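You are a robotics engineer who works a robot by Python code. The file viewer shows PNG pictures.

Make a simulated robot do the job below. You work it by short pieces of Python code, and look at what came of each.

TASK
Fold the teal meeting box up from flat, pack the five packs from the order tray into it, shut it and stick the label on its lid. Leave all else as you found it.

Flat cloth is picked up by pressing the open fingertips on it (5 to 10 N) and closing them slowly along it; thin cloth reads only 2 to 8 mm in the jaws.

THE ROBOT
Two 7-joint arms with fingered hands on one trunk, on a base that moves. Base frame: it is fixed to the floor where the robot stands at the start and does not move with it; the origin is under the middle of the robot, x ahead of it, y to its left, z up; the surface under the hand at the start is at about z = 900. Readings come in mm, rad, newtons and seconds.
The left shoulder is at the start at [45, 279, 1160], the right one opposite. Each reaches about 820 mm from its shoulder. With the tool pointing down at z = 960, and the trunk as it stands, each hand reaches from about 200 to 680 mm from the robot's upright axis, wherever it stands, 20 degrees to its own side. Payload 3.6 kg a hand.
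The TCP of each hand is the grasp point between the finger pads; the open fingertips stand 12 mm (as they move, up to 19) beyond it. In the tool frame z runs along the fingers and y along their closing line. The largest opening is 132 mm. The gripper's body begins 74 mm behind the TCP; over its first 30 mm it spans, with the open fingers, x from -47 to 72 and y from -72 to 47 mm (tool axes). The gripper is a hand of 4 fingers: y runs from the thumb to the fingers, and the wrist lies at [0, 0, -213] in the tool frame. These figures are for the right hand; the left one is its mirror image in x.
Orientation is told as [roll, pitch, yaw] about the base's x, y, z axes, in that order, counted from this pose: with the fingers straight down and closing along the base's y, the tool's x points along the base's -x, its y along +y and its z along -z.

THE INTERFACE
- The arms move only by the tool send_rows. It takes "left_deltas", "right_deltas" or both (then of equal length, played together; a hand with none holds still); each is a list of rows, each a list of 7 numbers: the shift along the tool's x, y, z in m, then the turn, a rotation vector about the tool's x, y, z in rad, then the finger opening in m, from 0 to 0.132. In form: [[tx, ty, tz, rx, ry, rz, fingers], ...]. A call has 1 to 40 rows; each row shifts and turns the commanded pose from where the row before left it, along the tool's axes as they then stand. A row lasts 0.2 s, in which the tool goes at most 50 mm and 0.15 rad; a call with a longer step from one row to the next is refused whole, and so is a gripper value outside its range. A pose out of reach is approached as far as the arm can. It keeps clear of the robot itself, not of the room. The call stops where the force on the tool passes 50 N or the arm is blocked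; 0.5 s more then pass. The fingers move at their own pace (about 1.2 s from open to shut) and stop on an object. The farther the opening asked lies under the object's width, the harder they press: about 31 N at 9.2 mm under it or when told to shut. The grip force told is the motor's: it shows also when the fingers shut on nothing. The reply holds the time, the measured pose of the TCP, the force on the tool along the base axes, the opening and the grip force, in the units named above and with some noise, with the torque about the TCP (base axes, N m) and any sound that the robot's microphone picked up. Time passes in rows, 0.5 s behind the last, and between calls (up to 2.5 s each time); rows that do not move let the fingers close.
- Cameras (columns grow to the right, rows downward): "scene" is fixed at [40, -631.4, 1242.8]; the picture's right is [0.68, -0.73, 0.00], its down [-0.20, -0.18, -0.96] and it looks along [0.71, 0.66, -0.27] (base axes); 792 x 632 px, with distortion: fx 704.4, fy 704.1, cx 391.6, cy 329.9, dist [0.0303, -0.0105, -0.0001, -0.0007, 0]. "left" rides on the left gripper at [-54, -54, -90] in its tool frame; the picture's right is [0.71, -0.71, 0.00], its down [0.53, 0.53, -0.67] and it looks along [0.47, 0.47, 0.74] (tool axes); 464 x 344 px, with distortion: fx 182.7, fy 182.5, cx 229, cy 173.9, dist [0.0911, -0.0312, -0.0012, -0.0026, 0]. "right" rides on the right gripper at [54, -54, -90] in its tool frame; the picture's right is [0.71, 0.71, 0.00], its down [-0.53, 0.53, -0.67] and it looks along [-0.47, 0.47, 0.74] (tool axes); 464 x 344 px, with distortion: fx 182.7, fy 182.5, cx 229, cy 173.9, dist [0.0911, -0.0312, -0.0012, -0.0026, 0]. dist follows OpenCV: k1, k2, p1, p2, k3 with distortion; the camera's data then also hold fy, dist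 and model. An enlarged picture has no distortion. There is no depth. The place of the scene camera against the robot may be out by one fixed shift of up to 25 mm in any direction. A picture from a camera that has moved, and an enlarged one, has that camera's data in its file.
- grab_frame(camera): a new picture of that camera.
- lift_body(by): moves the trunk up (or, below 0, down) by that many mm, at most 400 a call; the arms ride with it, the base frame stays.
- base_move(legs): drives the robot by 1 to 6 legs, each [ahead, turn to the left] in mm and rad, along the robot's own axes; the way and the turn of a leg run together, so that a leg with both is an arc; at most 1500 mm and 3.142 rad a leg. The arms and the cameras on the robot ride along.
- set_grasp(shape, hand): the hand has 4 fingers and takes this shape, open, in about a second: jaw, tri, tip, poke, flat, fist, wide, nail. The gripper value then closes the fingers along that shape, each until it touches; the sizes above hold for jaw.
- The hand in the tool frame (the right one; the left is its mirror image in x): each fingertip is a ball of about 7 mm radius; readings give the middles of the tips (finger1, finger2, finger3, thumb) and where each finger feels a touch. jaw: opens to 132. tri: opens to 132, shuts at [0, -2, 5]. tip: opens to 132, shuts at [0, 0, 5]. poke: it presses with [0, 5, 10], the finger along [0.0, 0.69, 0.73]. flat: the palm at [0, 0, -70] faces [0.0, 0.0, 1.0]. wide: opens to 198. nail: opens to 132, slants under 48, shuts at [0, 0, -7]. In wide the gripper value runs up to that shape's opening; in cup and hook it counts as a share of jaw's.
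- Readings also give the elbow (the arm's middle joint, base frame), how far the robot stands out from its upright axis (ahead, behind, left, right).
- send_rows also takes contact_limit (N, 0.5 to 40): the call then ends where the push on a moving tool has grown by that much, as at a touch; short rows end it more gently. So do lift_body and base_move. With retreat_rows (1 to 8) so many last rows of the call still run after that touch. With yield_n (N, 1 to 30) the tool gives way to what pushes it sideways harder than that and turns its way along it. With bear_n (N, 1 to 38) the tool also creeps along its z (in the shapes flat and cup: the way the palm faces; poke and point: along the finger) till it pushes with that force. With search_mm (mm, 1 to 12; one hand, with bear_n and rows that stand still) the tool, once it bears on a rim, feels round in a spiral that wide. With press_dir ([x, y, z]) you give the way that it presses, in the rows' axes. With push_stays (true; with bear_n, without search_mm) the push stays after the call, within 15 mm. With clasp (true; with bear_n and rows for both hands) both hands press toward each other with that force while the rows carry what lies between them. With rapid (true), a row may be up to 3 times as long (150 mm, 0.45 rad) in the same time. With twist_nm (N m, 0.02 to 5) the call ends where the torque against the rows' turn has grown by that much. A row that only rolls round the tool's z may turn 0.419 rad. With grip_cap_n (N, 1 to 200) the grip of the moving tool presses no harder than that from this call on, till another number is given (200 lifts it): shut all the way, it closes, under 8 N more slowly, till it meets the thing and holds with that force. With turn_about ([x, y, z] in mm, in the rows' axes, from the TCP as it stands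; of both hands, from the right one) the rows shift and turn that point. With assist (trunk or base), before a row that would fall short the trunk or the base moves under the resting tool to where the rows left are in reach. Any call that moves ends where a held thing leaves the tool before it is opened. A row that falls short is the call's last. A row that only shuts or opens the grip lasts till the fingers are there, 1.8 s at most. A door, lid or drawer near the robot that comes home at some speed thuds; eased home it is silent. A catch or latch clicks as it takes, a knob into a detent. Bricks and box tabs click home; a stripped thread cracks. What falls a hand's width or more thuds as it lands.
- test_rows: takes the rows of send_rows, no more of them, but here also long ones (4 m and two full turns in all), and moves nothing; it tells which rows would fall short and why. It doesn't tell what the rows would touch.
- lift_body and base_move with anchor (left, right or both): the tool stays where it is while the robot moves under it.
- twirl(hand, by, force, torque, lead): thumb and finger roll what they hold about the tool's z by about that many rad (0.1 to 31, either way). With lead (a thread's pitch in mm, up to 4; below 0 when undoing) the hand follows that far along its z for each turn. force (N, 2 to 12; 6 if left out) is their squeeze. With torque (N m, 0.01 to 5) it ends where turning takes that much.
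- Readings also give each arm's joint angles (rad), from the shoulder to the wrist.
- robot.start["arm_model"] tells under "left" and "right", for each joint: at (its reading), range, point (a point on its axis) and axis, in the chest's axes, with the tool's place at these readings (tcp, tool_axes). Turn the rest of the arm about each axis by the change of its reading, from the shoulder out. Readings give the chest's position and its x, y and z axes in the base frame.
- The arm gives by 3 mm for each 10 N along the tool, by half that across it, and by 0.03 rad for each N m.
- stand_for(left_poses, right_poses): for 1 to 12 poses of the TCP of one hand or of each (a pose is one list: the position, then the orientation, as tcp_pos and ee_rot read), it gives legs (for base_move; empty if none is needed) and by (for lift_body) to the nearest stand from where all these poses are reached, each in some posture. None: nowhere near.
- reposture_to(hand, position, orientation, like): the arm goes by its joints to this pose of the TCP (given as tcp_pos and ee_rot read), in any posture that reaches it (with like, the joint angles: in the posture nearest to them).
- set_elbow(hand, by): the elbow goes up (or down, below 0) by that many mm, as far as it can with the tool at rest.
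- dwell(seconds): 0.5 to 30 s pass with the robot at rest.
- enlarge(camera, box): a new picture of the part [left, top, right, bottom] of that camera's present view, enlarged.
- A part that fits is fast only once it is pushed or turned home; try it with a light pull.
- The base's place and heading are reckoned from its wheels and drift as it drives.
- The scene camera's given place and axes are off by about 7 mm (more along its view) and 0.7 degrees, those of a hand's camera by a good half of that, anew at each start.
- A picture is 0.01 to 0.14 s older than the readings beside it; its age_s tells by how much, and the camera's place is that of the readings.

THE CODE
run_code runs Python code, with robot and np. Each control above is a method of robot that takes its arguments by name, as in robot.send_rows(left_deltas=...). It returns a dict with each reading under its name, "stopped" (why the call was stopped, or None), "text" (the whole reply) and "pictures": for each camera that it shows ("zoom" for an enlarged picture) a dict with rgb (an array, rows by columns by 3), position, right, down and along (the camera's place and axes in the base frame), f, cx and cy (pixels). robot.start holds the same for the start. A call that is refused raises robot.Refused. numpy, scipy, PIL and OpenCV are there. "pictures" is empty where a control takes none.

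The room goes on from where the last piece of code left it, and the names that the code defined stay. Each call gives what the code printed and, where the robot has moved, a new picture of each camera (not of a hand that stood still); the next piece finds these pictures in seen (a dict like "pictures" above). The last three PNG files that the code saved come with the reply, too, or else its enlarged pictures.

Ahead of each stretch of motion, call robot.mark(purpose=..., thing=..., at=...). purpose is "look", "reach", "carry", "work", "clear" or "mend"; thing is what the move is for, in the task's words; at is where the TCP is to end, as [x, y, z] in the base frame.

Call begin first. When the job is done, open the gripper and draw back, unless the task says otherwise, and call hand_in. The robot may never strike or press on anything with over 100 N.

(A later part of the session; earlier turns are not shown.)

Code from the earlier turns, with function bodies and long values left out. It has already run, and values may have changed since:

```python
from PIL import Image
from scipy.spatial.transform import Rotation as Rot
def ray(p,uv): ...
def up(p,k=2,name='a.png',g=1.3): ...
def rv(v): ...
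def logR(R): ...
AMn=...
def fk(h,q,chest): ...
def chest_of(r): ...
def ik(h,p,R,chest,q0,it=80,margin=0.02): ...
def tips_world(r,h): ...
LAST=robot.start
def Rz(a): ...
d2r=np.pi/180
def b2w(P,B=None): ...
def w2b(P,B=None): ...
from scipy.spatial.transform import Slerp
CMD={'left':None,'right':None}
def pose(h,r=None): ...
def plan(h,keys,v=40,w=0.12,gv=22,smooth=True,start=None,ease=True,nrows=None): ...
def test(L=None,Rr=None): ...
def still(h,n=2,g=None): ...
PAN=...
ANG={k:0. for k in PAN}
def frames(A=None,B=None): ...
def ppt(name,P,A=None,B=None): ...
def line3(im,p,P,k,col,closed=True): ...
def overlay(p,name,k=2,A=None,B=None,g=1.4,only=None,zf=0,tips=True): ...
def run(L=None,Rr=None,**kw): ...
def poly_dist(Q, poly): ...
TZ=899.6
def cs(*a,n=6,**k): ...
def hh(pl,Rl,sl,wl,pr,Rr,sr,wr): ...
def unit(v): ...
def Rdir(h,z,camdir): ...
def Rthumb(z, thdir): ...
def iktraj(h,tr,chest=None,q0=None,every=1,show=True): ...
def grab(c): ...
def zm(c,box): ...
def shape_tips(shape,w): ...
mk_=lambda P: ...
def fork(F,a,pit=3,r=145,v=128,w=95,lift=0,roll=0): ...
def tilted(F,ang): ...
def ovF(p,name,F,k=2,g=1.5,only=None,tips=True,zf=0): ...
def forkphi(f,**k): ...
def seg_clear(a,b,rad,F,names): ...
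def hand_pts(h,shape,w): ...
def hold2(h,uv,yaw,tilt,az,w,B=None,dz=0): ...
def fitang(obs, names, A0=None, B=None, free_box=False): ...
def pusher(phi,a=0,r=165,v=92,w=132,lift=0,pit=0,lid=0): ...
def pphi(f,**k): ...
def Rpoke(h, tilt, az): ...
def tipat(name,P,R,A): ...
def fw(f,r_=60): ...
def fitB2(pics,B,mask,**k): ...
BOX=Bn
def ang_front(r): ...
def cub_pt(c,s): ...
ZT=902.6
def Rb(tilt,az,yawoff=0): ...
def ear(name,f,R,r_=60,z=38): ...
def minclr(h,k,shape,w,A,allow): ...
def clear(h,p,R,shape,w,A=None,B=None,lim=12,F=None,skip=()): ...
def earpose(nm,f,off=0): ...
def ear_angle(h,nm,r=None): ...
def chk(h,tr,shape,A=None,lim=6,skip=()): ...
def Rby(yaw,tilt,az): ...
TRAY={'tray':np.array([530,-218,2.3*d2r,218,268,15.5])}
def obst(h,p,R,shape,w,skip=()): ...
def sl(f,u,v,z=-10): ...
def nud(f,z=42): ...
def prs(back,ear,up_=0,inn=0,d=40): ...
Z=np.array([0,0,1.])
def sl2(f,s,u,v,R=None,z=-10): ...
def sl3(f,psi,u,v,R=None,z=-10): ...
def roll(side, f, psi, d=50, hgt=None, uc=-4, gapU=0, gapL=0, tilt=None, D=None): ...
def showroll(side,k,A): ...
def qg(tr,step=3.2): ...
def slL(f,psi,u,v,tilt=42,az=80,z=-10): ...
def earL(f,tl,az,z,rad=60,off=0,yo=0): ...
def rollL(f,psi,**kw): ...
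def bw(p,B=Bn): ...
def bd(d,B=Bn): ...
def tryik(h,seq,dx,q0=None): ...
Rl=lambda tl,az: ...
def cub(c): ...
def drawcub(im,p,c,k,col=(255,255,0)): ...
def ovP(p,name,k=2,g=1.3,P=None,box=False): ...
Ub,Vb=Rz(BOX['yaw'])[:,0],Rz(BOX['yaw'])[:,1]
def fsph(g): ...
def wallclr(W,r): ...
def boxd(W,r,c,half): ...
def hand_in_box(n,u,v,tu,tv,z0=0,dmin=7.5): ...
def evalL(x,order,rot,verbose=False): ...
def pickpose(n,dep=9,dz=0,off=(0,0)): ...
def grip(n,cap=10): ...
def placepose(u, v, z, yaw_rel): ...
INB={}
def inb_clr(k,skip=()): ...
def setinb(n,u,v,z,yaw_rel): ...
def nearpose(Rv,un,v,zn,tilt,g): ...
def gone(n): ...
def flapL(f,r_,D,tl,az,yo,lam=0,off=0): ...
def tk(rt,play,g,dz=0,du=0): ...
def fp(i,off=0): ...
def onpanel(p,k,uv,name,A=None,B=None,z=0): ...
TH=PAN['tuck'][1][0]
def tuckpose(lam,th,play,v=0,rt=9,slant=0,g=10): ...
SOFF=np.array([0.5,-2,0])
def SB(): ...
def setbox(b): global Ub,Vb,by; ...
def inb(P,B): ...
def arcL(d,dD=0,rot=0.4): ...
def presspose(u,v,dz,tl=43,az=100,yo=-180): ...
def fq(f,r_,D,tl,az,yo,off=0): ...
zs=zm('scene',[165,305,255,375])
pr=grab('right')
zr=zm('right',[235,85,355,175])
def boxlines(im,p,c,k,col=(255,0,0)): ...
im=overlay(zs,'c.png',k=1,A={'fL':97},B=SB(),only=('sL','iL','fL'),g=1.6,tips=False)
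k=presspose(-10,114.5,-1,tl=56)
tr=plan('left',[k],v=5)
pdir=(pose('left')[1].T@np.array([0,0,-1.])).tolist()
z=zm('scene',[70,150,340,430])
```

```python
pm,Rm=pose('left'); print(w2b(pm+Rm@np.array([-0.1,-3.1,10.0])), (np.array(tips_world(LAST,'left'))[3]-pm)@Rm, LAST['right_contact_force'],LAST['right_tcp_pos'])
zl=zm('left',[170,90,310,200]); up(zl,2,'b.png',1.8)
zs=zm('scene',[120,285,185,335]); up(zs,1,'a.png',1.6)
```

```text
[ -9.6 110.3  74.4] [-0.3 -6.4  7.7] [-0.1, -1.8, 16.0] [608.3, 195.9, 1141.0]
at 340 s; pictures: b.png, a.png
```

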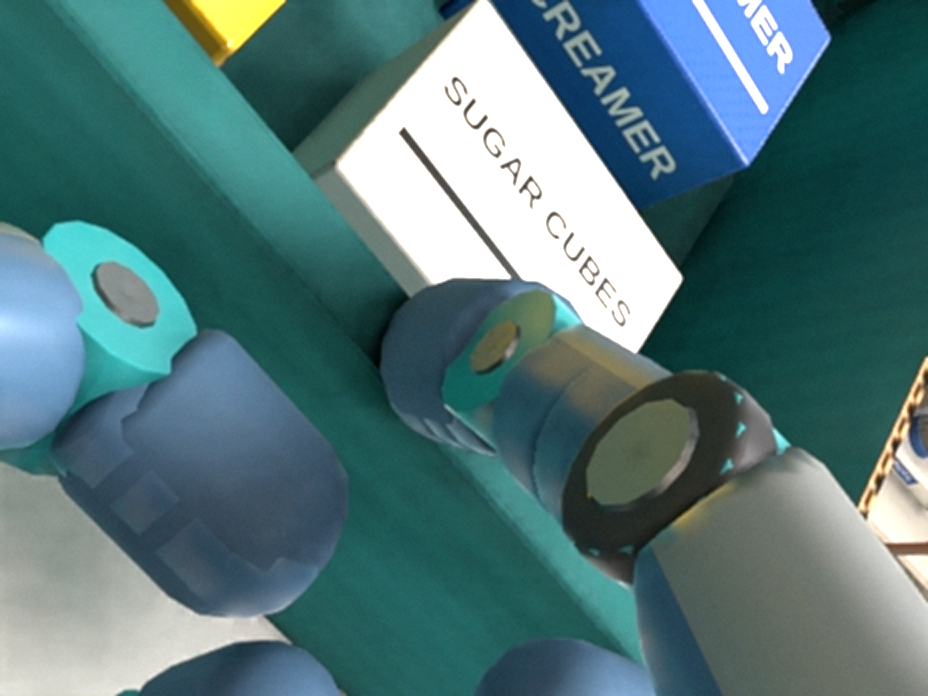

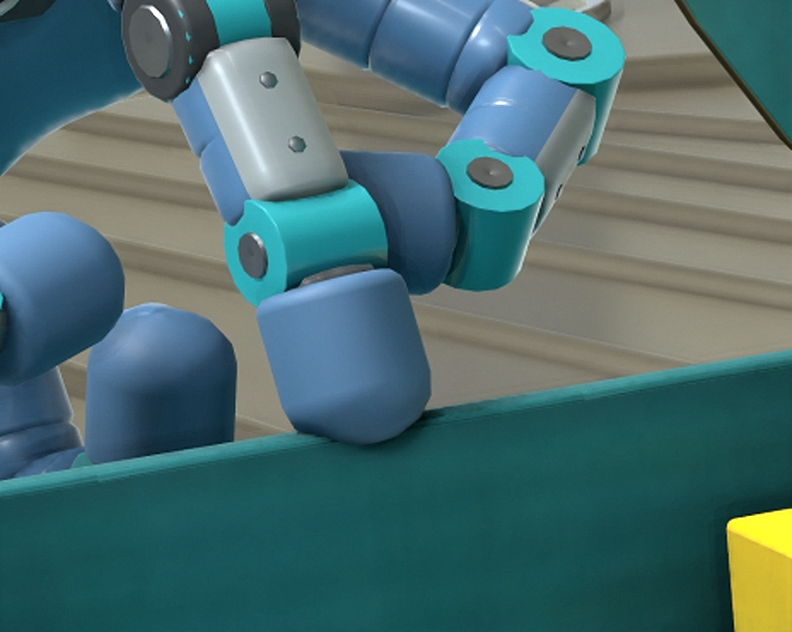

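```python
k0=presspose(-10,116.5,2.5,tl=52); k=presspose(-10,116.0,-2.5,tl=46)
robot.mark(purpose='mend',thing='hold the teal meeting box down by its left wall',at=[float(x) for x in k[0]])
tr=plan('left',[k0,presspose(-10,116.2,1.5,tl=46)],v=6,w=0.06)
r=run(L=tr); print(w2b(np.array(tips_world(LAST,'left'))[3]))
k=presspose(-10,116.0,-2.5,tl=46); e=116.0-w2b(np.array(tips_world(LAST,'left'))[3])[1]
pc,Rc=CMD['left']
tr=plan('left',[(pc+e*Vb-4*Z,Rc)],v=3)
r=run(L=tr,quiet=True); print(w2b(np.array(tips_world(LAST,'left'))[3]),LAST['left_contact_force'])
pdir=(pose('left')[1].T@np.array([0,0,-1.])).tolist()
r=run(L=still('left',5),bear_n=24,press_dir=pdir,push_stays=True)
print(w2b(np.array(tips_world(LAST,'left'))))
zs=zm('scene',[120,285,185,335]); up(zs,1,'a.png',1.6)
```

```text
t 341.4 stopped: None
  left [531.2 324.7 985.3] [-45.8   0.5   4. ] F [ 0.8 -7.1  6.4] T [-0.09, -0.01, 0.0] w 0.0 g 0.0 q [1.22, 1.1, -1.14, 1.92, -1.2, 0.83, -0.59]
   | left_touch: [-, -, -, [-2.6, 1.0, 11.7]]
   | right_touch: [[5.1, -3.3, 8.2], [-3.5, 4.7, 8.3], [-5.1, 2.0, 7.5], [1.9, -4.0, 3.3]]
   | left joints allow a turn about the tool's z of: [2.443, -5.061]
   err left [ 1.3 -1.5 -5.7] [ 0.2  0.5 -0.1]
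[ -8.6 113.7  78.3]
[-10.6 113.3  77.5] [0.7, -7.2, 10.6]
t 343.6 stopped: None
  left [529.6 325.9 983.1] [-46.7  -0.2   4.2] F [-0.1 -6.4 24.4] T [-0.25, -0.06, -0.03] w 0.0 g 0.1 q [1.2, 1.1, -1.13, 1.93, -1.2, 0.81, -0.61]
   | left_touch: [-, -, -, [-1.5, -0.8, 12.8]]
   | right_touch: [[4.8, -3.0, 7.3], [-2.3, 4.8, 8.5], [-4.6, 3.5, 7.9], [2.7, -4.1, 3.1]]
   | left joints allow a turn about the tool's z of: [2.443, -5.061]
   err left [ 0.2 -0.5  2.1] [-0.9 -0.7  0.2]
[[  3.9 142.2  99.8]
 [-16.5 152.1  84.3]
 [-33.4 134.6 100.1]
 [-10.4 113.6  77.9]]
at 344 s; pictures: scene, left, a.png
```

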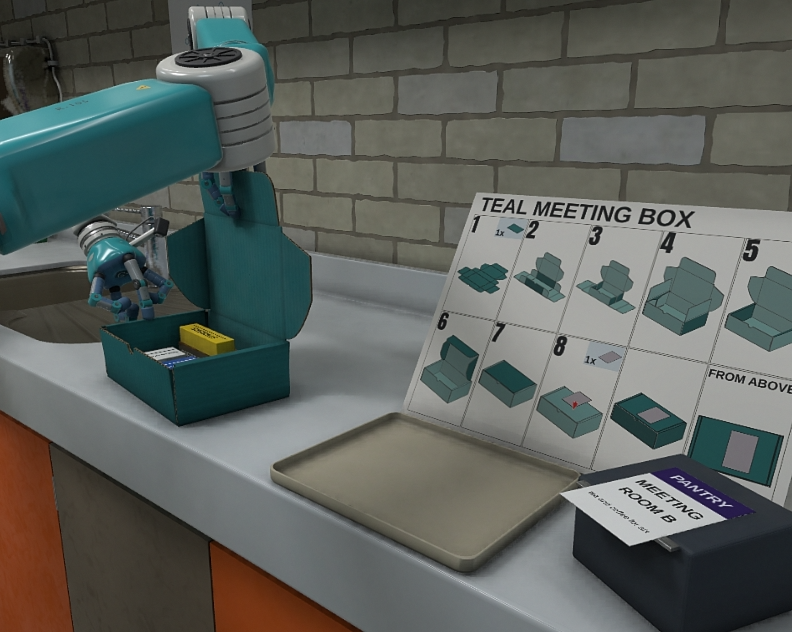

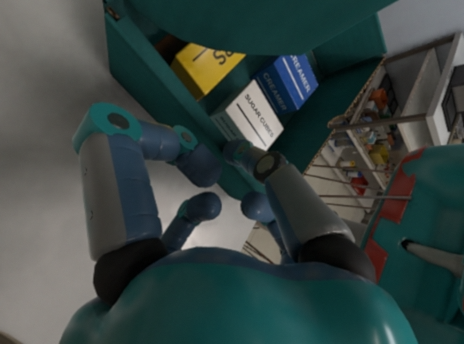

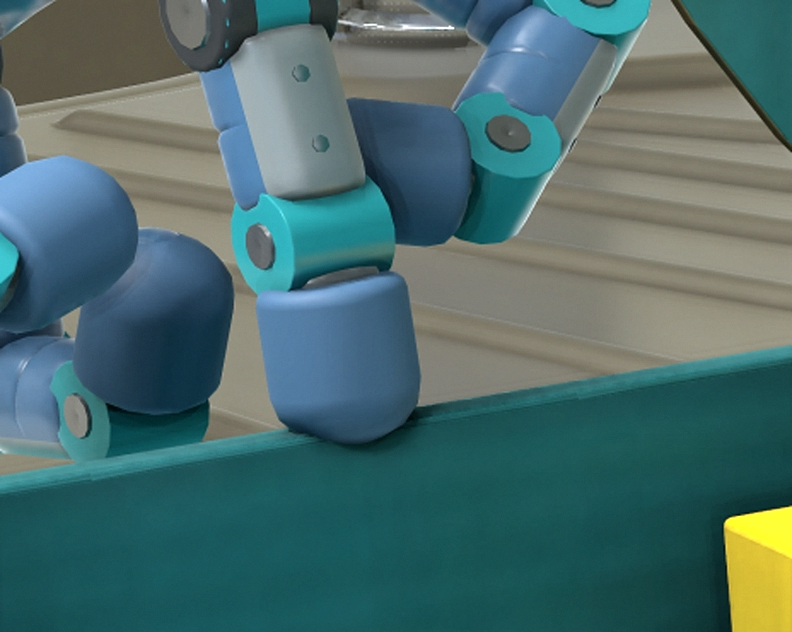

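```python
z=zm('scene',[70,150,340,430]); overlay(z,'a.png',k=1,B=SB())
zt=zm('scene',[185,160,320,270]); up(zt,1,'b.png',1.5)
print(LAST['right_contact_force'],LAST['right_wrist_torque'],LAST['right_tcp_pos'],LAST['right_ee_rot'],LAST['right_grip_width'],LAST['right_grasp_force'],LAST['right_joint angles'])
Rt,t=frames()['tuck']; T=np.array(tips_world(LAST,'right')); print(((T-t)@Rt-[TH,0,0]).round(1))
print(CMD['right'][0])
```

```text
[0.2, 2.0, 14.9] [0.12, 0.05, -0.11] [610.5, 196.2, 1141.2] [0.007, -0.157, 0.681] 6.2 30.1 [1.836, 0.459, -1.084, 1.094, 1.669, -1.737, -1.199]
[[11.6 -5.8  6. ]
 [13.3  4.3  5. ]
 [13.6  4.1 -4.4]
 [13.8 -5.3 -3.9]]
[ 610.7  196.1 1136.8]
at 344 s; pictures: a.png, b.png
```

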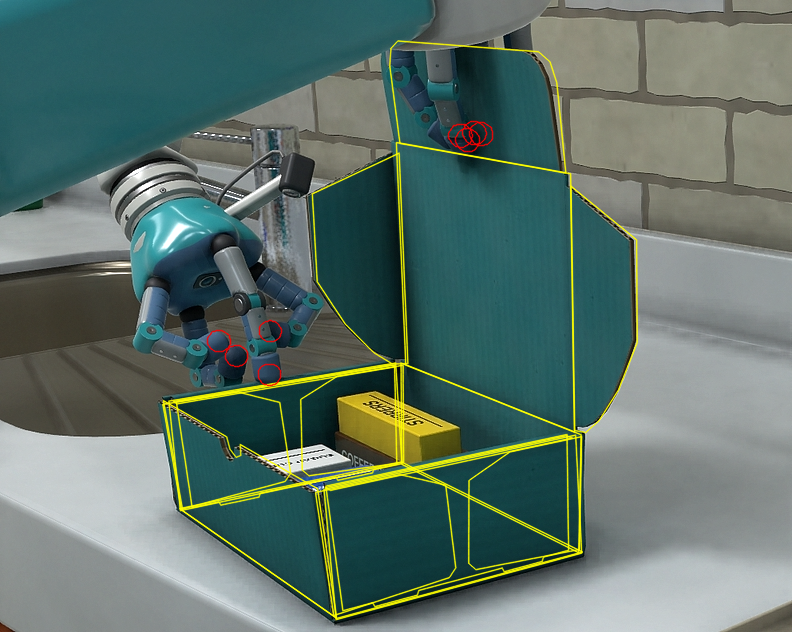

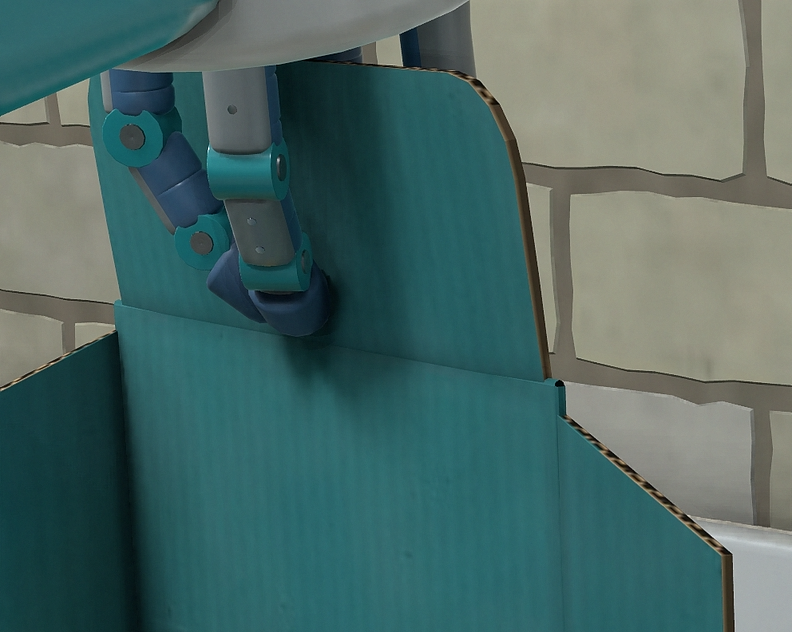

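```python
pm,Rm=pose('right')
k=tuckpose(1.6,7.5,0,rt=13,slant=6); print(k[0],pm,np.degrees(logR(k[1]@Rm.T)))
def TP(lam,th,play,sl=6,dz=-1.0):
    k=tuckpose(lam,th,play,rt=13,slant=sl); return (k[0]+dz*Z+np.array([0,1.2,0]),k[1],0)
TK=[(1.6,8,3,6,-2),(1,20,8,6,-1.5),(0,35,8,6,-1.5),(-1,50,8,7,-1.5),(-2,65,8,8,-1.5),(-3,80,8,9,-1.5)]
keys=[TP(*x) for x in TK]
tr=plan('right',keys,v=6,w=0.09); print(len(tr)); iktraj('right',tr,every=2); test(Rr=tr)
for x,k in zip(TK,keys):
    print(x,k[0].round(1),cs('right',k[0],k[1],'jaw',6,{'lid':x[0],'tuck':x[1]},lim=12,skip=('tuck',)),hh(*pose('left'),'poke',0,k[0],k[1],'jaw',6))
```

```text
[ 614.   196.9 1142.5] [ 610.5  196.2 1141.2] [-0.6  0.9  0.3]
17
0 [1.83, 0.46, -1.09, 1.1, 1.66, -1.73, -1.21] el [ 427.  -51. 1257.] err 0 0.00
2 [1.84, 0.48, -1.11, 1.19, 1.6, -1.68, -1.16] el [ 426.  -57. 1262.] err 0 0.00
4 [1.83, 0.54, -1.14, 1.4, 1.48, -1.61, -1.04] el [ 424.  -76. 1265.] err 0 0.00
6 [1.84, 0.59, -1.19, 1.57, 1.32, -1.56, -0.91] el [ 422.  -88. 1268.] err 0 0.00
8 [1.84, 0.61, -1.25, 1.73, 1.15, -1.53, -0.78] el [ 420.  -95. 1270.] err 0 0.00
10 [1.84, 0.62, -1.31, 1.86, 0.95, -1.53, -0.66] el [ 420.  -99. 1268.] err 0 0.00
12 [1.83, 0.62, -1.39, 1.95, 0.74, -1.56, -0.55] el [ 422.  -98. 1264.] err 0 0.00
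14 [1.82, 0.6, -1.49, 2.02, 0.51, -1.61, -0.46] el [ 425.  -93. 1256.] err 0 0.00
16 [1.81, 0.57, -1.57, 2.04, 0.35, -1.66, -0.41] el [ 428.  -87. 1249.] err 0 0.00
every row is in reach
right fingertips at the last pose, as now bent (base frame): [[615.0, 193.0, 1116.0], [615.0, 203.0, 1117.0], [616.0, 203.0, 1126.0], [616.0, 194.0, 1126.0]]
(1.6, 8, 3, 6, -2) [ 613.6  198.1 1140.5] f1.tip-lid:4 th.tip-lid:5 f2.tip-lid:6 f3.tip-lid:6 (128, 'cam', 'f2.M')
(1, 20, 8, 6, -1.5) [ 611.3  198.3 1140.1] f1.tip-lid:4 f2.tip-lid:6 th.tip-lid:7 f1.D-lid:8 (124, 'cam', 'f2.M')
(0, 35, 8, 6, -1.5) [ 610.   198.5 1138.1] f1.tip-lid:4 f2.tip-lid:6 th.tip-lid:7 f3.tip-lid:8 (120, 'cam', 'f2.M')
(-1, 50, 8, 7, -1.5) [ 609.2  198.5 1135.2] f1.tip-lid:5 f2.tip-lid:6 th.tip-lid:6 f3.tip-lid:8 (116, 'cam', 'f2.M')
(-2, 65, 8, 8, -1.5) [ 609.2  198.4 1131.5] f1.tip-lid:5 th.tip-lid:6 f2.tip-lid:6 f1.D-lid:8 (114, 'cam', 'f2.M')
(-3, 80, 8, 9, -1.5) [ 610.1  198.2 1127.1] f1.tip-lid:4 f1.D-lid:6 f2.tip-lid:6 th.tip-lid:6 (113, 'cam', 'f2.M')
at 344 s; pictures: scene
```

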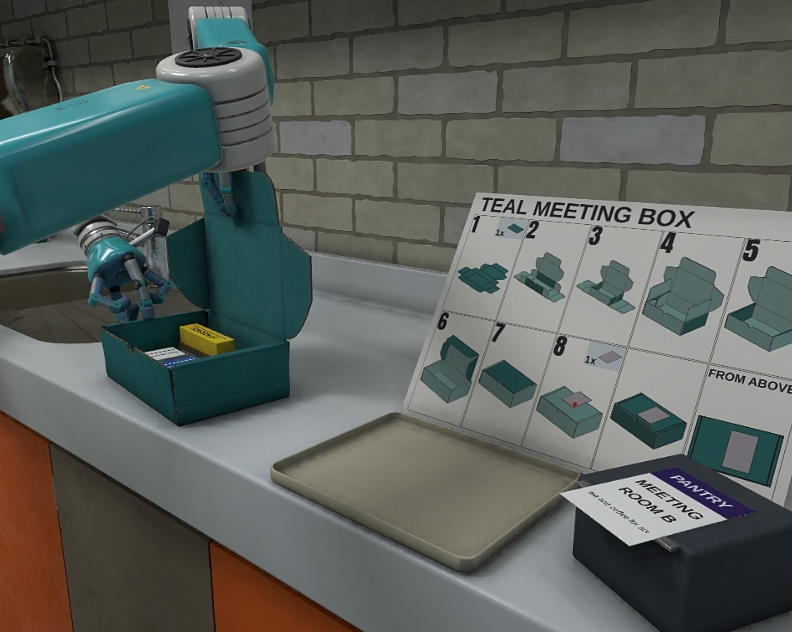

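```python
def TP(lam,th,play,sl=6,dz=-1.0):
    k=tuckpose(lam,th,play,rt=13,slant=sl); return (k[0]+dz*Z+np.array([-2.0,0,0]),k[1],0)
keys=[TP(*x) for x in TK]
robot.mark(purpose='work',thing='fold the tuck of the teal meeting box',at=[float(x) for x in keys[-1][0]])
tr=plan('right',keys[:4],v=6,w=0.09)
r=run(Rr=tr); print(LAST['left_contact_force'])
z=zm('scene',[70,130,340,430]); overlay(z,'a.png',k=1,A={'lid':-1,'tuck':50},B=SB())
```

```text
t 346.4 stopped: None
  right [ 606.4  196.8 1133.8] [-40.3 -37.9  56.7] F [-0.5  1.   5.6] T [0.02, 0.21, -0.03] w 6.2 g 29.8 q [1.84, 0.63, -1.3, 1.86, 0.96, -1.55, -0.66]
   | left_touch: [-, -, -, [-1.8, 0.8, 10.7]]
   | right_touch: [[4.6, -3.2, 9.2], [-3.1, 5.2, 7.9], [-5.9, 3.4, 7.0], [2.1, -3.8, 2.7]]
   | right joints allow a turn about the tool's z of: [4.189, -2.618]
   err right [-0.8 -0.5 -1.4] [-0.   0.5 -0.3]
[0.8, -6.7, 24.9]
at 346 s; pictures: scene, right, a.png
```

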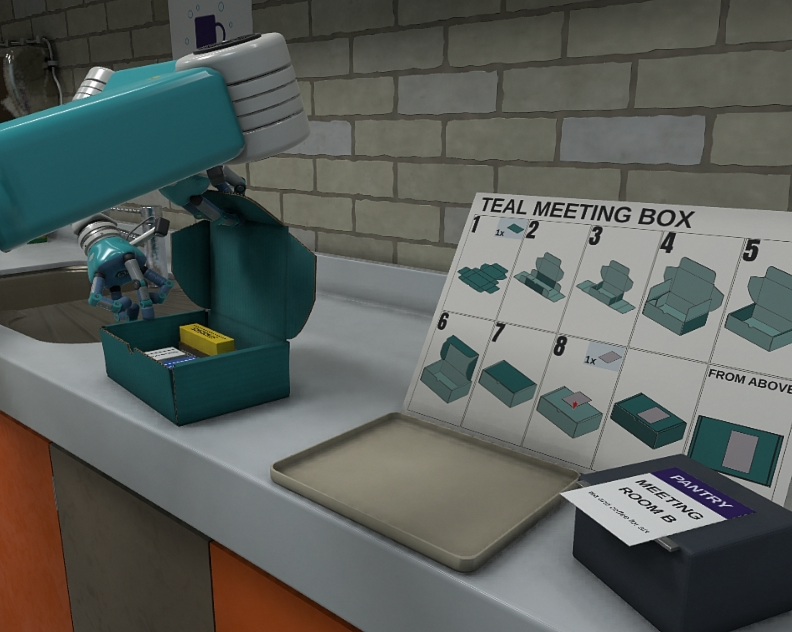

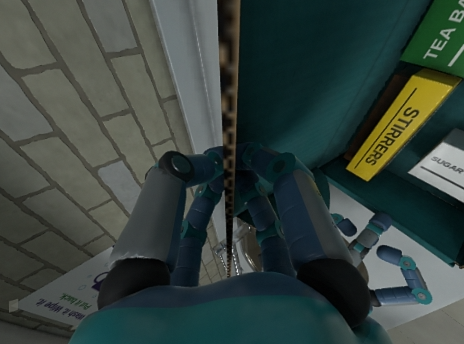

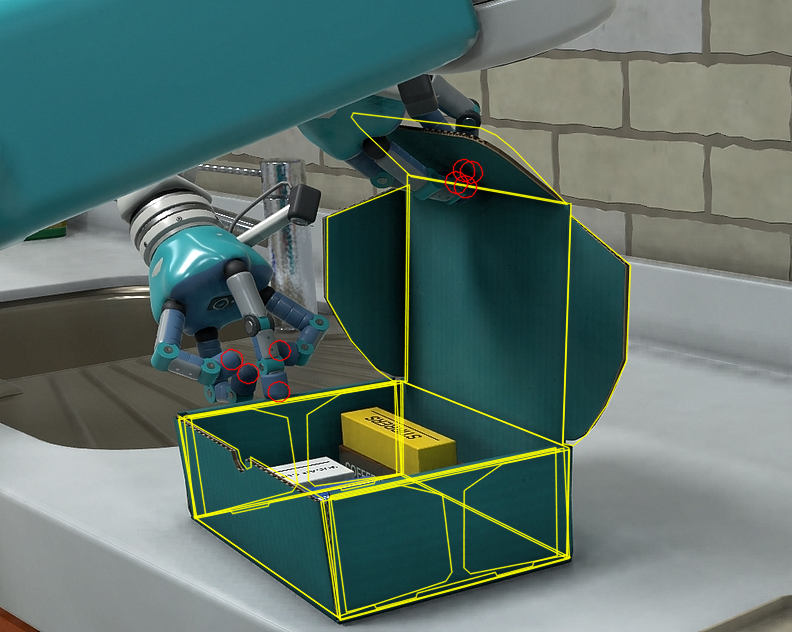

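```python
keys=[TP(-2,72,1,8,-1.5),TP(-3,88,1,9,-1.5)]
tr=plan('right',keys,v=6,w=0.09); iktraj('right',tr,every=4)
print(cs('right',keys[-1][0],keys[-1][1],'jaw',6,{'lid':-3,'tuck':88},lim=12,skip=('tuck',)))
r=run(Rr=tr); print(LAST['left_contact_force'])
z=zm('scene',[70,130,340,430]); overlay(z,'a.png',k=1,A={'lid':-3,'tuck':88},B=SB())
```

```text
0 [1.83, 0.63, -1.31, 1.87, 0.95, -1.54, -0.66] el [ 421. -100. 1265.] err 0 0.00
4 [1.82, 0.61, -1.45, 2.01, 0.59, -1.6, -0.49] el [ 424.  -96. 1257.] err 0 0.00
7 [1.81, 0.57, -1.57, 2.05, 0.32, -1.68, -0.4] el [ 428.  -87. 1246.] err 0 0.00
f1.tip-lid:6 th.tip-lid:7 f1.D-lid:8 f2.tip-lid:8
t 348.1 stopped: None
  right [ 605.8  196.5 1125.8] [-78.3 -45.4  84.5] F [-0.3 -0.2  3.2] T [0.07, 0.07, -0.14] w 6.0 g 30.0 q [1.81, 0.57, -1.56, 2.06, 0.34, -1.69, -0.42]
   | left_touch: [-, -, -, [-1.7, 1.0, 10.6]]
   | right_touch: [[5.2, -2.7, 7.9], [-2.5, 4.8, 7.1], [-5.2, 3.3, 8.4], [1.5, -3.6, 3.1]]
   | right joints allow a turn about the tool's z of: [4.189, -3.316]
   err right [-1.8 -0.6  0.5] [-0.3  0.4 -0.2]
[-0.7, -6.7, 24.9]
at 348 s; pictures: scene, right, a.png
```

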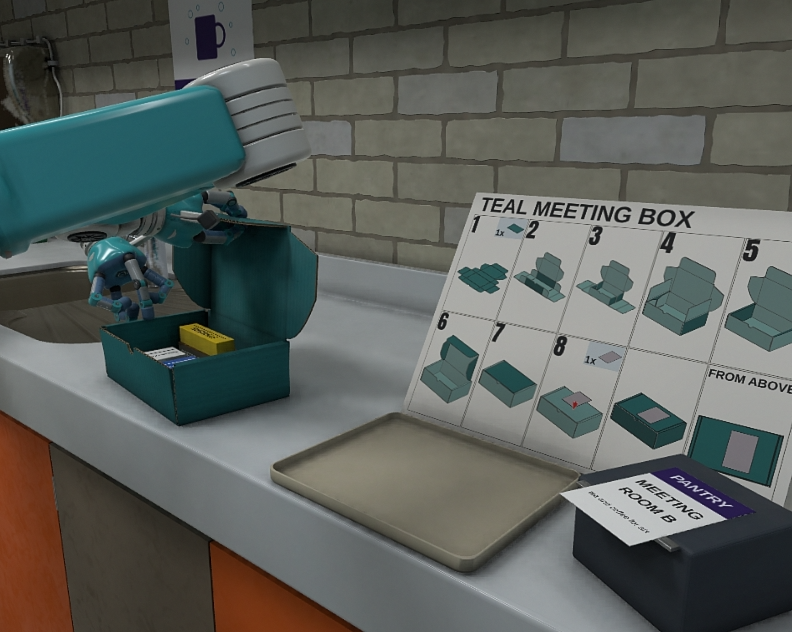

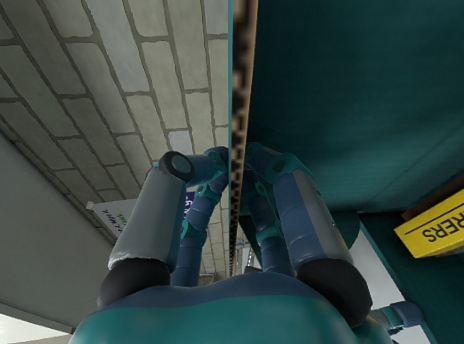

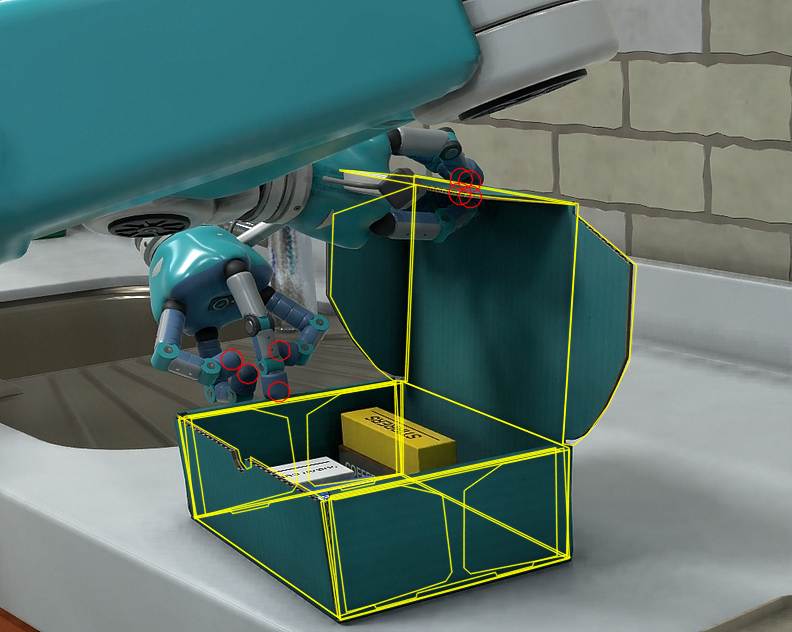

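```python
print(AMn['right']['rng'].T)
for lam in (30,45,55,60,65,70,75): print(lam,cs('left',*pose('left'),'poke',0,{'lid':lam,'tuck':58 if lam<62 else 105},lim=12,skip=('oL','sL','iL','eFL','eBL')))
```

```text
[[-1.2 -0.4 -2.6  0.  -2.9 -2.  -3. ]
 [ 3.   2.6  2.6  2.5  2.9  2.   3. ]]
30 th.M-fL:7 th.D-fL:8
45 th.D-fL:4 th.M-fL:4 th.tip-fL:7 th.P-fL:12
55 th.D-fL:2 th.M-fL:2 th.tip-fL:6 th.P-fL:9
60 th.D-fL:1 th.M-fL:1 th.tip-fL:5 th.M-lid:8 th.P-fL:8 th.P-lid:10
65 th.D-fL:0 th.M-fL:0 th.tip-fL:4 th.M-lid:5 th.P-fL:8 th.P-lid:10
70 th.D-fL:-1 th.M-fL:-1 th.M-lid:2 th.tip-fL:3 th.D-lid:9
75 th.D-fL:-2 th.M-fL:-2 th.M-lid:0 th.tip-fL:2 th.D-lid:2 f3.D-fL:12
at 348 s; pictures: none, as the robot has not moved
```

```python
p=grab('scene'); zz=zm('scene',[380,170,792,500]); up(zz,1,'a.png',1.2)
def hit(p,uv,zv):
    d=ray(p,uv); o=p['position']; return o+d*(zv-o[2])/d[2]
print(TZ,ZT)
BL=hit(p,(403,414),TZ); B2=hit(p,(590,476),TZ); e=unit(B2-BL); print(BL,B2,e)
d=ray(p,(476,192)); o=p['position']; s=((BL-o)@e)/(d@e); TL=o+s*d; print(TL,TL-BL)
print(TRAY)
```

```text
899.6 902.6
[653.2 -73.2 899.6] [ 663.3 -324.9  899.6] [ 0. -1.  0.]
[ 798.1  -67.3 1166. ] [145.    5.8 266.4]
{'tray': array([ 530. , -218. ,    0. ,  218. ,  268. ,   15.5])}
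at 348 s; pictures: a.png
```

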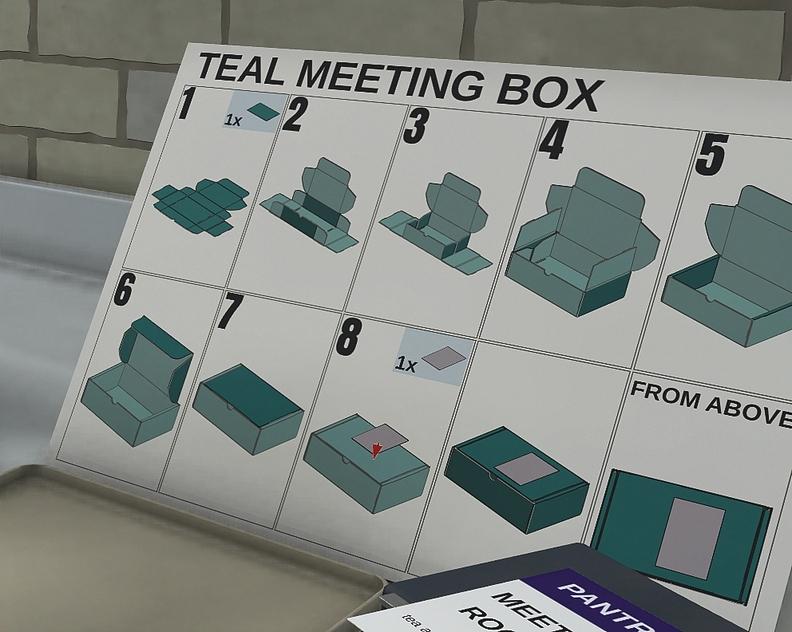

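```python
ANG.update(tuck=58,lid=1.5)
def sheet_clr(h,p,R,shape,w,q=None):
    S,lab=hand_pts(h,shape,w); W=S[:,:3]@R.T+p; rad=S[:,3]; lab=list(lab)
    if q is not None:
        pts=fk(h,q,chest_of(LAST))[2]; el=pts[3]; wr=p-213*R[:,2]
        W=np.vstack([W]+[el+(wr-el)*s for s in np.linspace(0,1,6)]); rad=np.r_[rad,[75,65,60,55,55,55]]; lab+=['arm']*6
    e=unit(np.array([125,0,266.])); n=np.array([-e[2],0,e[0]]); Q=W-[660,-35,900]
    d=np.sqrt(np.maximum(Q[:,1],0)**2+np.maximum(Q@e-294,0)**2+np.maximum(Q@n,0)**2)-rad; i=d.argmin(); return round(d[i]),lab[i]
BX=lambda: np.stack([Ub,Vb,Z],1)
def sideR(yaw,pitch,roll,lean=0):
    z=Rz(yaw*d2r)@np.array([0,np.cos(pitch*d2r),-np.sin(pitch*d2r)]); R=Rdir('right',z,[0,0,1.]); R=rv(z*-roll*d2r)@R
    return BX()@rv(np.array([0,-lean*d2r,0]))@R
def tipsT(g): a=g/2+7; return dict(f1=np.array([a,0,5.]),f2=np.array([0,a,5.]),f3=np.array([-a,0,5.]),th=np.array([0,-a,5.]))
def cg(f,lam,r_,D,yaw,pitch,roll,g,off=0):
    R=sideR(yaw,pitch,roll,lam); ball=ppt('fR',(149.2+r_,-107.2-D,-10-off),{'fR':f,'lid':lam}); return (ball-R@tipsT(g)['th'],R,g)
def showk(k,f,lam,q0,extra={}):
    A={'fR':f,'lid':lam,**extra}; q,e1,e2=ik('right',k[0],k[1],chest_of(LAST),q0); Rl,t=frames(A)['lid']
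    f1=(k[0]+k[1]@tipsT(k[2])['f1']-t)@Rl-[149.2,0,0]
    print(f,lam,k[0].round(),'f1',f1.round(),np.round(q,1).tolist(),'e%.0f'%e1,sheet_clr('right',k[0],k[1],'jaw',k[2],q),obst('right',k[0],k[1],'jaw',k[2])[0],'|',cs('right',k[0],k[1],'jaw',k[2],A,lim=12,n=7)); return q
q=np.array(LAST['right_joint angles'])
for a in [(-20,),(-40,),(-60,),(-80,)]:
    R=rv(Z*-a[0]*d2r)@pose('right')[1]; q,e1,e2=ik('right',pose('right')[0]+Vb*a[0]*2.5,R,chest_of(LAST),q); print(np.round(q,1),e1)
for ro in (-60,-30,0):
    k=cg(0,2,55,50,10,20,ro,76); q,e1,e2=ik('right',k[0],k[1],chest_of(LAST),q); print(np.round(q,1),e1)
for x in [(0,2,55,50,15,20,0,76),(25,10,55,50,15,20,0,76),(50,8,62,50,15,20,0,76),(75,6,75,50,15,20,0,76),(97,6,88,48,18,20,0,70),(97,25,92,48,18,20,0,70),(97,45,100,48,18,20,0,70),(97,60,105,48,18,20,0,70)]:
    q=showk(cg(*x),x[0],x[1],q)
```

```text
[ 1.7  1.  -1.6  2.3  0.1 -1.2 -0.5] 0.020694604568997545
[ 1.6  1.3 -1.6  2.2 -0.2 -0.5 -0.4] 0.014579490657486828
[ 1.   1.4 -0.9  2.  -0.4  0.3 -0.3] 0.0007731962611679511
[ 0.9  1.3 -0.8  1.6 -0.3  1.  -0.5] 0.003797874133066909
[ 0.9  1.  -0.8  1.3 -0.7  1.2 -1.2] 0.0018630417857209416
[ 0.9  0.9 -0.7  1.2 -0.8  1.3 -1.7] 0.008434766256190296
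[ 1.   0.8 -0.6  1.1 -0.8  1.4 -2.2] 0.009123849533751338
0 2 [ 639.   30. 1001.] f1 [  59. -141.  -71.] [1.0, 0.8, -0.7, 1.0, -0.8, 1.5, -2.3] e0 (10, 'f2.P') 70 | th.D-fR:-6 th.M-fR:-5 th.tip-fR:0
25 10 [ 613.   34. 1005.] f1 [  59. -140.  -49.] [0.9, 0.9, -0.6, 1.2, -0.9, 1.4, -2.3] e0 (33, 'f2.M') 73 | th.D-fR:-1 th.tip-fR:0 th.M-fR:2
50 8 [ 595.   45. 1010.] f1 [  66. -130.  -30.] [0.9, 0.9, -0.6, 1.3, -0.9, 1.3, -2.2] e0 (54, 'f2.P') 86 | th.tip-fR:-0 th.D-fR:1 th.M-fR:9
75 6 [ 584.   64. 1022.] f1 [  79. -112.  -16.] [0.9, 0.9, -0.6, 1.4, -0.9, 1.3, -2.1] e0 (77, 'f2.P') 104 | th.tip-fR:0 th.D-fR:3 f1.tip-lid:7 f1.tip-fR:8 f1.D-lid:11 f1.D-fR:11
97 6 [ 581.   85. 1037.] f1 [ 92. -92.  -9.] [1.0, 0.8, -0.7, 1.4, -0.9, 1.3, -2.1] e0 (78, 'arm') 126 | f1.tip-lid:-1 th.tip-fR:0 f1.D-lid:1 th.D-fR:3 f1.D-fR:9 f1.tip-fR:9 f2.tip-lid:9
97 25 [ 560.   87. 1032.] f1 [ 96. -92.  -9.] [0.9, 0.9, -0.6, 1.7, -1.0, 1.1, -2.2] e0 (117, 'f2.P') 129 | f1.tip-lid:-1 th.tip-fR:-0 f1.D-lid:1 th.D-fR:3 f1.D-fR:9 f1.tip-fR:9 f2.tip-lid:9
97 45 [ 537.   90. 1022.] f1 [104. -92.  -9.] [0.8, 1.0, -0.6, 1.9, -1.2, 0.9, -2.4] e0 (142, 'f2.M') 124 | f1.tip-lid:-1 th.tip-fR:-0 f1.D-lid:1 th.D-fR:3 f3.tip-oR:7 f3.tip-sR:8 f1.D-fR:9
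97 60 [ 523.   91. 1007.] f1 [109. -92.  -9.] [0.7, 1.1, -0.6, 2.1, -1.4, 0.8, -2.5] e0 (157, 'f3.M') 112 | f1.tip-lid:-1 th.tip-fR:0 f1.D-lid:1 th.D-fR:3 f3.tip-oR:5 f3.tip-eBR:7 f3.tip-sR:8
at 348 s; pictures: none, as the robot has not moved
```

```python
from scipy.optimize import brentq
def cgc(f,lam,r_,D,yaw,pitch,roll,g,gap=0):
    def d(off):
        k=cg(f,lam,r_,D,yaw,pitch,roll,g,off); c=[x for x in clear('right',k[0],k[1],'jaw',g,{'fR':f,'lid':lam},lim=60,skip=[n for n in PAN if n!='fR']) if x[1].startswith('th') and x[2]=='fR']
        return c[0][0]-gap
    for off in np.arange(30,-0.1,-0.5):
        if d(off)<=0.05: break
    return cg(f,lam,r_,D,yaw,pitch,roll,g,off)
CK=[(0,2,56,48,10,26,0,68),(25,7,56,50,12,25,0,68),(50,7,62,50,15,24,3,70),(75,6,76,50,17,22,6,72),(98,6,90,48,19,20,10,72),(98,25,94,48,19,20,10,72),(98,45,100,48,19,20,8,72),(98,60,106,48,19,20,4,72)]
q=np.array([1.0, 0.8, -0.7, 1.0, -0.8, 1.5, -2.3])
for x in CK: q=showk(cgc(*x),x[0],x[1],q)
K1=TP(0,62,0,9,0)[:2]+(30,)
Rt,t=frames({'lid':1.5,'tuck':58})['tuck']
K2=(K1[0]+Rt[:,0]*62-Vb*30,rv(Z*10*d2r)@K1[1],56)
K4=cg(0,2,66,92,0,26,-12,68,12); K5=cgc(*CK[0],gap=5)
Rm=Slerp([0,1],Rot.from_matrix([K2[1],K4[1]]))([0.5]).as_matrix()[0] if 'Rot' in globals() else None
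print(Rm is None)
```

```text
0 2 [ 644.   26. 1006.] f1 [  60. -145.  -76.] [1.1, 0.8, -0.7, 1.1, -0.9, 1.4, -2.2] e0 (8, 'f2.P') 77 | th.M-fR:-0 th.D-fR:1 th.tip-fR:9
25 7 [ 614.   28. 1009.] f1 [  60. -146.  -48.] [1.0, 0.9, -0.7, 1.3, -0.9, 1.3, -2.2] e0 (34, 'f2.M') 78 | th.D-fR:-0 th.M-fR:2 th.tip-fR:4
50 7 [ 595.   45. 1014.] f1 [  69. -130.  -25.] [1.0, 0.9, -0.7, 1.4, -0.9, 1.3, -2.2] e0 (58, 'f2.M') 90 | th.tip-fR:-0 th.D-fR:0 th.M-fR:7
75 6 [ 585.   66. 1029.] f1 [  86. -109.  -12.] [1.0, 0.9, -0.7, 1.4, -0.9, 1.3, -2.2] e0 (77, 'arm') 113 | th.tip-fR:0 f1.tip-lid:2 th.D-fR:2 f1.tip-fR:3 f1.D-lid:4 f1.D-fR:6
Traceback (most recent call last):
  File "code188", line 11, in <module>
    for x in CK: q=showk(cgc(*x),x[0],x[1],q)
                         ~~~^^^^
  File "code188", line 7, in cgc
    if d(off)<=0.05: break
       ~^^^^^
  File "code188", line 5, in d
    return c[0][0]-gap
           ~^^^
IndexError: list index out of range
at 348 s; pictures: none, as the robot has not moved
```

```python
def pclr(h,k,panel,A,pref='',shape='jaw'):
    S,lab=hand_pts(h,shape,k[2]); m=np.array([l.startswith(pref) for l in lab]); S=S[m]; lab=[l for l in lab if l.startswith(pref)]; W=S[:,:3]@k[1].T+k[0]
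    Rn,t=frames(A)[panel]; Q=(W-t)@Rn; d2=np.maximum(poly_dist(Q[:,:2],PAN[panel][3]),0); dz=np.maximum(np.abs(Q[:,2]+1.5)-1.5,0); d=np.hypot(d2,dz)-S[:,3]; return d.min(),lab[d.argmin()]
def cgc(f,lam,r_,D,yaw,pitch,roll,g,gap=0):
    for off in np.arange(30,-0.1,-0.5):
        k=cg(f,lam,r_,D,yaw,pitch,roll,g,off)
        if pclr('right',k,'fR',{'fR':f,'lid':lam},'th')[0]<=gap+0.05: break
    return k
q=np.array([1.0, 0.8, -0.7, 1.0, -0.8, 1.5, -2.3])
for yaw,pit,ro,g in [(10,26,0,68),(5,35,0,50),(10,35,-20,50),(10,35,20,50),(15,45,0,50),(15,35,0,30),(20,45,20,40)]:
    print(yaw,pit,ro,g,end=': '); showk(cgc(0,2,56,48,yaw,pit,ro,g,gap=5),0,2,q)
for x in CK[3:]: q=showk(cgc(*x),x[0],x[1],q)
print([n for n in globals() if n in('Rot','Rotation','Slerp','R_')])
```

```text
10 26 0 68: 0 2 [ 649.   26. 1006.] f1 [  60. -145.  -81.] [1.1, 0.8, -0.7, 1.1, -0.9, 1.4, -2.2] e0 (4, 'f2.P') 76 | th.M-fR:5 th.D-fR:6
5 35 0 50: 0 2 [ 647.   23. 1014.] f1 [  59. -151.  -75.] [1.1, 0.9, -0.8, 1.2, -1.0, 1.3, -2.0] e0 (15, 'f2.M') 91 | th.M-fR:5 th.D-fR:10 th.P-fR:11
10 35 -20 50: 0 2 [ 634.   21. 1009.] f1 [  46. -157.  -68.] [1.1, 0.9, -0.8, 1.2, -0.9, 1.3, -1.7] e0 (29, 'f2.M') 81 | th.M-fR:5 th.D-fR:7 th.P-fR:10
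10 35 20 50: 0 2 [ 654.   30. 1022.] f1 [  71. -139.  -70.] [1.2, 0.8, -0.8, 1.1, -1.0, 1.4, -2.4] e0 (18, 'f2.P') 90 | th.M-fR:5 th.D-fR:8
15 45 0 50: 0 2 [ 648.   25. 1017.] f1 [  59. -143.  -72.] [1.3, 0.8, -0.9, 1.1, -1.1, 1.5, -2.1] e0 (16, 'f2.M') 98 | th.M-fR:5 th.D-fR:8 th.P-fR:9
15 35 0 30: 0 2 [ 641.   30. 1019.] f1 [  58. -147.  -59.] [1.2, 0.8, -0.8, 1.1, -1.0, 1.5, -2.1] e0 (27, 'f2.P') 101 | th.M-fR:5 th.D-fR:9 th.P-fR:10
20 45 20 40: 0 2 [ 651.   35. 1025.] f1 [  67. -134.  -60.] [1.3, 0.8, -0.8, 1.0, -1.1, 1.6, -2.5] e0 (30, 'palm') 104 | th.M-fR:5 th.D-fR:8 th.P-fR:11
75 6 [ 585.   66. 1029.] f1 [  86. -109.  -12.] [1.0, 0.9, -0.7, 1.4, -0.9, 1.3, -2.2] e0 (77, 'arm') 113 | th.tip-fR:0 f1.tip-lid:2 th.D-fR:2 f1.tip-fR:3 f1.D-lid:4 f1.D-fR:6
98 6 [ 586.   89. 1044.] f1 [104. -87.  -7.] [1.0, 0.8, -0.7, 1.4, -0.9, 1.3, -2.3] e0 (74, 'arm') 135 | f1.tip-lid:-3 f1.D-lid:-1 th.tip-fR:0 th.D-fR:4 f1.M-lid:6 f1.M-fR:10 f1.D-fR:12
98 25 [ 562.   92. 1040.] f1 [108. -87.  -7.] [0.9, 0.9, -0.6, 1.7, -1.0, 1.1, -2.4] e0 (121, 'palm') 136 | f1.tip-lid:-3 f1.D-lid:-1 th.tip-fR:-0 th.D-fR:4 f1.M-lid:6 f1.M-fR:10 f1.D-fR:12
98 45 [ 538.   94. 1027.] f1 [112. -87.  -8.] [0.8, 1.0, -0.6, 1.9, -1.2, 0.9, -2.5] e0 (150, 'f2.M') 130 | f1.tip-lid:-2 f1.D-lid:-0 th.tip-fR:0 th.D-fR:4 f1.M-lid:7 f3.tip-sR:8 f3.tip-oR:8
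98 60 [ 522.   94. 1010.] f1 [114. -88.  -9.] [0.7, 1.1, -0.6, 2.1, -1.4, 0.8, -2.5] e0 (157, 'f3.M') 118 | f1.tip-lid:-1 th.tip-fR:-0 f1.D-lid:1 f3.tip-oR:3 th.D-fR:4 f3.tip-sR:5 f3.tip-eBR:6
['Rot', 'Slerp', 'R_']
at 348 s; pictures: none, as the robot has not moved
```

```python
G0=74
CK=[(0,2,56,48,8,34,-25,G0),(25,7,56,50,11,30,-15,G0),(50,7,62,50,14,25,-3,G0),(75,6,76,49,17,22,5,G0),(98,6,90,46.5,19,21,10,G0),(98,25,94,46.5,19,21,10,G0),(98,45,101,46.5,19,22,9,G0),(98,60,107,46.5,19,23,8,G0)]
q=np.array([1.0, 0.8, -0.7, 1.0, -0.8, 1.5, -2.3])
for x in CK: q=showk(cgc(*x),x[0],x[1],q)
K1=TP(0,62,0,9,0)[:2]+(30,)
Rt,t=frames({'lid':1.5,'tuck':58})['tuck']
K2=(K1[0]+Rt[:,0]*62-Vb*35,rv(Z*12*d2r)@K1[1],56)
K4=cg(0,2,72,90,-5,33,-33,G0,10); K5=cgc(*CK[0],gap=5)
Rm=Slerp([0,1],Rot.from_matrix([K2[1],K4[1]]))([0.55]).as_matrix()[0]
K3=(b2w((45,-175,205)),Rm,G0)
tA=plan('right',[K1],v=8,w=0.085,gv=5); tB=plan('right',[K2,K3,K4,K5],v=32,w=0.13,start=tA[-1])
print(len(tA),len(tB)); chk('right',tB,'jaw',{'tuck':58,'lid':1.5},lim=10)
q=np.array(LAST['right_joint angles'])
for i,k in enumerate(tA+tB[1:]):
    q,e1,e2=ik('right',k[0],k[1],chest_of(LAST),q)
    if i%2==0: print(i,np.round(q,2).tolist(),fk('right',q,chest_of(LAST))[2][3].round(),round(e1),sheet_clr('right',k[0],k[1],'jaw',k[2],q),hh(*pose('left'),'poke',0,k[0],k[1],'jaw',k[2])[0])
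test(Rr=tA+tB[1:])
```

```text
0 2 [627.  15. 998.] f1 [  38. -162.  -75.] [1.1, 1.0, -0.8, 1.3, -0.9, 1.3, -1.6] e0 (30, 'f2.M') 59 | th.M-fR:-0 th.D-fR:1 th.tip-fR:6 th.P-fR:12
25 7 [ 606.   21. 1002.] f1 [  46. -154.  -51.] [1.0, 1.0, -0.8, 1.4, -0.9, 1.2, -1.9] e0 (41, 'f2.M') 70 | th.D-fR:-0 th.M-fR:2 th.tip-fR:2
50 7 [ 593.   42. 1010.] f1 [  63. -133.  -29.] [1.0, 0.9, -0.7, 1.4, -0.9, 1.3, -2.1] e0 (55, 'f2.M') 88 | th.tip-fR:-0 th.D-fR:1 th.M-fR:7
75 6 [ 587.   66. 1028.] f1 [  85. -109.  -14.] [1.0, 0.9, -0.7, 1.4, -0.9, 1.3, -2.2] e0 (75, 'arm') 112 | th.tip-fR:0 th.D-fR:2 f1.tip-lid:4 f1.tip-fR:6 f1.D-lid:7 f1.D-fR:8
98 6 [ 588.   89. 1044.] f1 [104. -86. -10.] [1.0, 0.8, -0.7, 1.4, -0.9, 1.3, -2.3] e0 (74, 'arm') 136 | f1.tip-lid:-0 th.tip-fR:0 f1.D-lid:2 th.D-fR:4 f1.M-lid:8
98 25 [ 564.   91. 1041.] f1 [108. -86. -10.] [0.9, 0.9, -0.6, 1.6, -1.0, 1.1, -2.4] e0 (121, 'palm') 135 | f1.tip-lid:-0 th.tip-fR:0 f1.D-lid:2 th.D-fR:4 f1.M-lid:8
98 45 [ 539.   93. 1030.] f1 [114. -86. -10.] [0.8, 1.0, -0.6, 1.9, -1.2, 0.9, -2.5] e0 (152, 'f2.M') 131 | f1.tip-lid:-0 th.tip-fR:-0 f1.D-lid:2 th.D-fR:4 f1.M-lid:9 f3.tip-sR:12
98 60 [ 521.   94. 1016.] f1 [119. -86. -10.] [0.7, 1.1, -0.6, 2.1, -1.5, 0.7, -2.5] e0 (159, 'f3.M') 125 | th.tip-fR:0 f1.tip-lid:0 f1.D-lid:2 th.D-fR:4 f3.tip-oR:6 f3.tip-sR:7 f1.M-lid:9
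8 22
rows 21 0:f1.tip-lid 7; 1:f1.tip-tuck 8; 2:f1.tip-tuck 10; 5:f1.tip-tuck 10; 6:f3.tip-tuck 8; 7:f3.tip-tuck 4; 8:f3.tip-tuck 7; 14:th.tip-fR 9; 20:th.M-fR 5; 21:th.M-fR 4
0 [1.8, 0.57, -1.56, 2.06, 0.33, -1.68, -0.42] [ 428.  -88. 1244.] 0 (252, 'f1.M') 116
2 [1.81, 0.6, -1.5, 2.05, 0.45, -1.64, -0.46] [ 426.  -94. 1250.] 0 (252, 'f1.D') 114
4 [1.82, 0.62, -1.42, 2.01, 0.63, -1.59, -0.52] [ 423. -101. 1257.] 0 (252, 'f1.D') 113
6 [1.83, 0.64, -1.35, 1.96, 0.8, -1.54, -0.58] [ 421. -105. 1262.] 0 (249, 'th.D') 112
8 [1.83, 0.68, -1.31, 2.0, 0.86, -1.53, -0.62] [ 416. -117. 1269.] 0 (252, 'th.D') 119
10 [1.83, 0.88, -1.22, 2.22, 0.95, -1.43, -0.73] [ 393. -175. 1281.] 0 (262, 'th.D') 162
12 [1.74, 1.08, -1.23, 2.33, 0.88, -1.2, -0.98] [ 364. -233. 1268.] 0 (234, 'f1.D') 188
14 [1.63, 1.31, -1.26, 2.38, 0.83, -0.89, -1.28] [ 318. -288. 1253.] 0 (200, 'f1.D') 219
16 [1.57, 1.49, -1.35, 2.36, 0.89, -0.52, -1.66] [ 269. -322. 1248.] 0 (169, 'f1.D') 246
18 [1.74, 1.59, -1.7, 2.26, 1.36, -0.18, -2.42] [ 242. -329. 1265.] 0 (145, 'f1.D') 265
20 [0.93, 1.46, -0.78, 2.19, 1.58, -0.48, -2.98] [ 249. -346. 1163.] 19 (118, 'f1.D') 283
22 [2.15, 1.3, -2.53, 1.84, 0.64, 0.6, -2.14] [ 293. -271. 1322.] 0 (83, 'f1.D') 304
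24 [2.03, 1.17, -2.5, 1.6, 0.52, 0.81, -2.24] [ 330. -251. 1303.] 0 (50, 'f1.D') 320
26 [1.93, 1.05, -2.45, 1.39, 0.44, 0.99, -2.34] [ 362. -226. 1282.] 0 (32, 'f1.M') 310
28 [1.87, 0.92, -2.4, 1.25, 0.4, 1.09, -2.41] [ 388. -196. 1267.] 0 (25, 'f2.M') 279
every row is in reach
right fingertips at the last pose, as now bent (base frame): [[642.0, 20.0, 996.0], [638.0, 15.0, 988.0], [629.0, 17.0, 991.0], [633.0, 21.0, 998.0]]
at 348 s; pictures: scene
```

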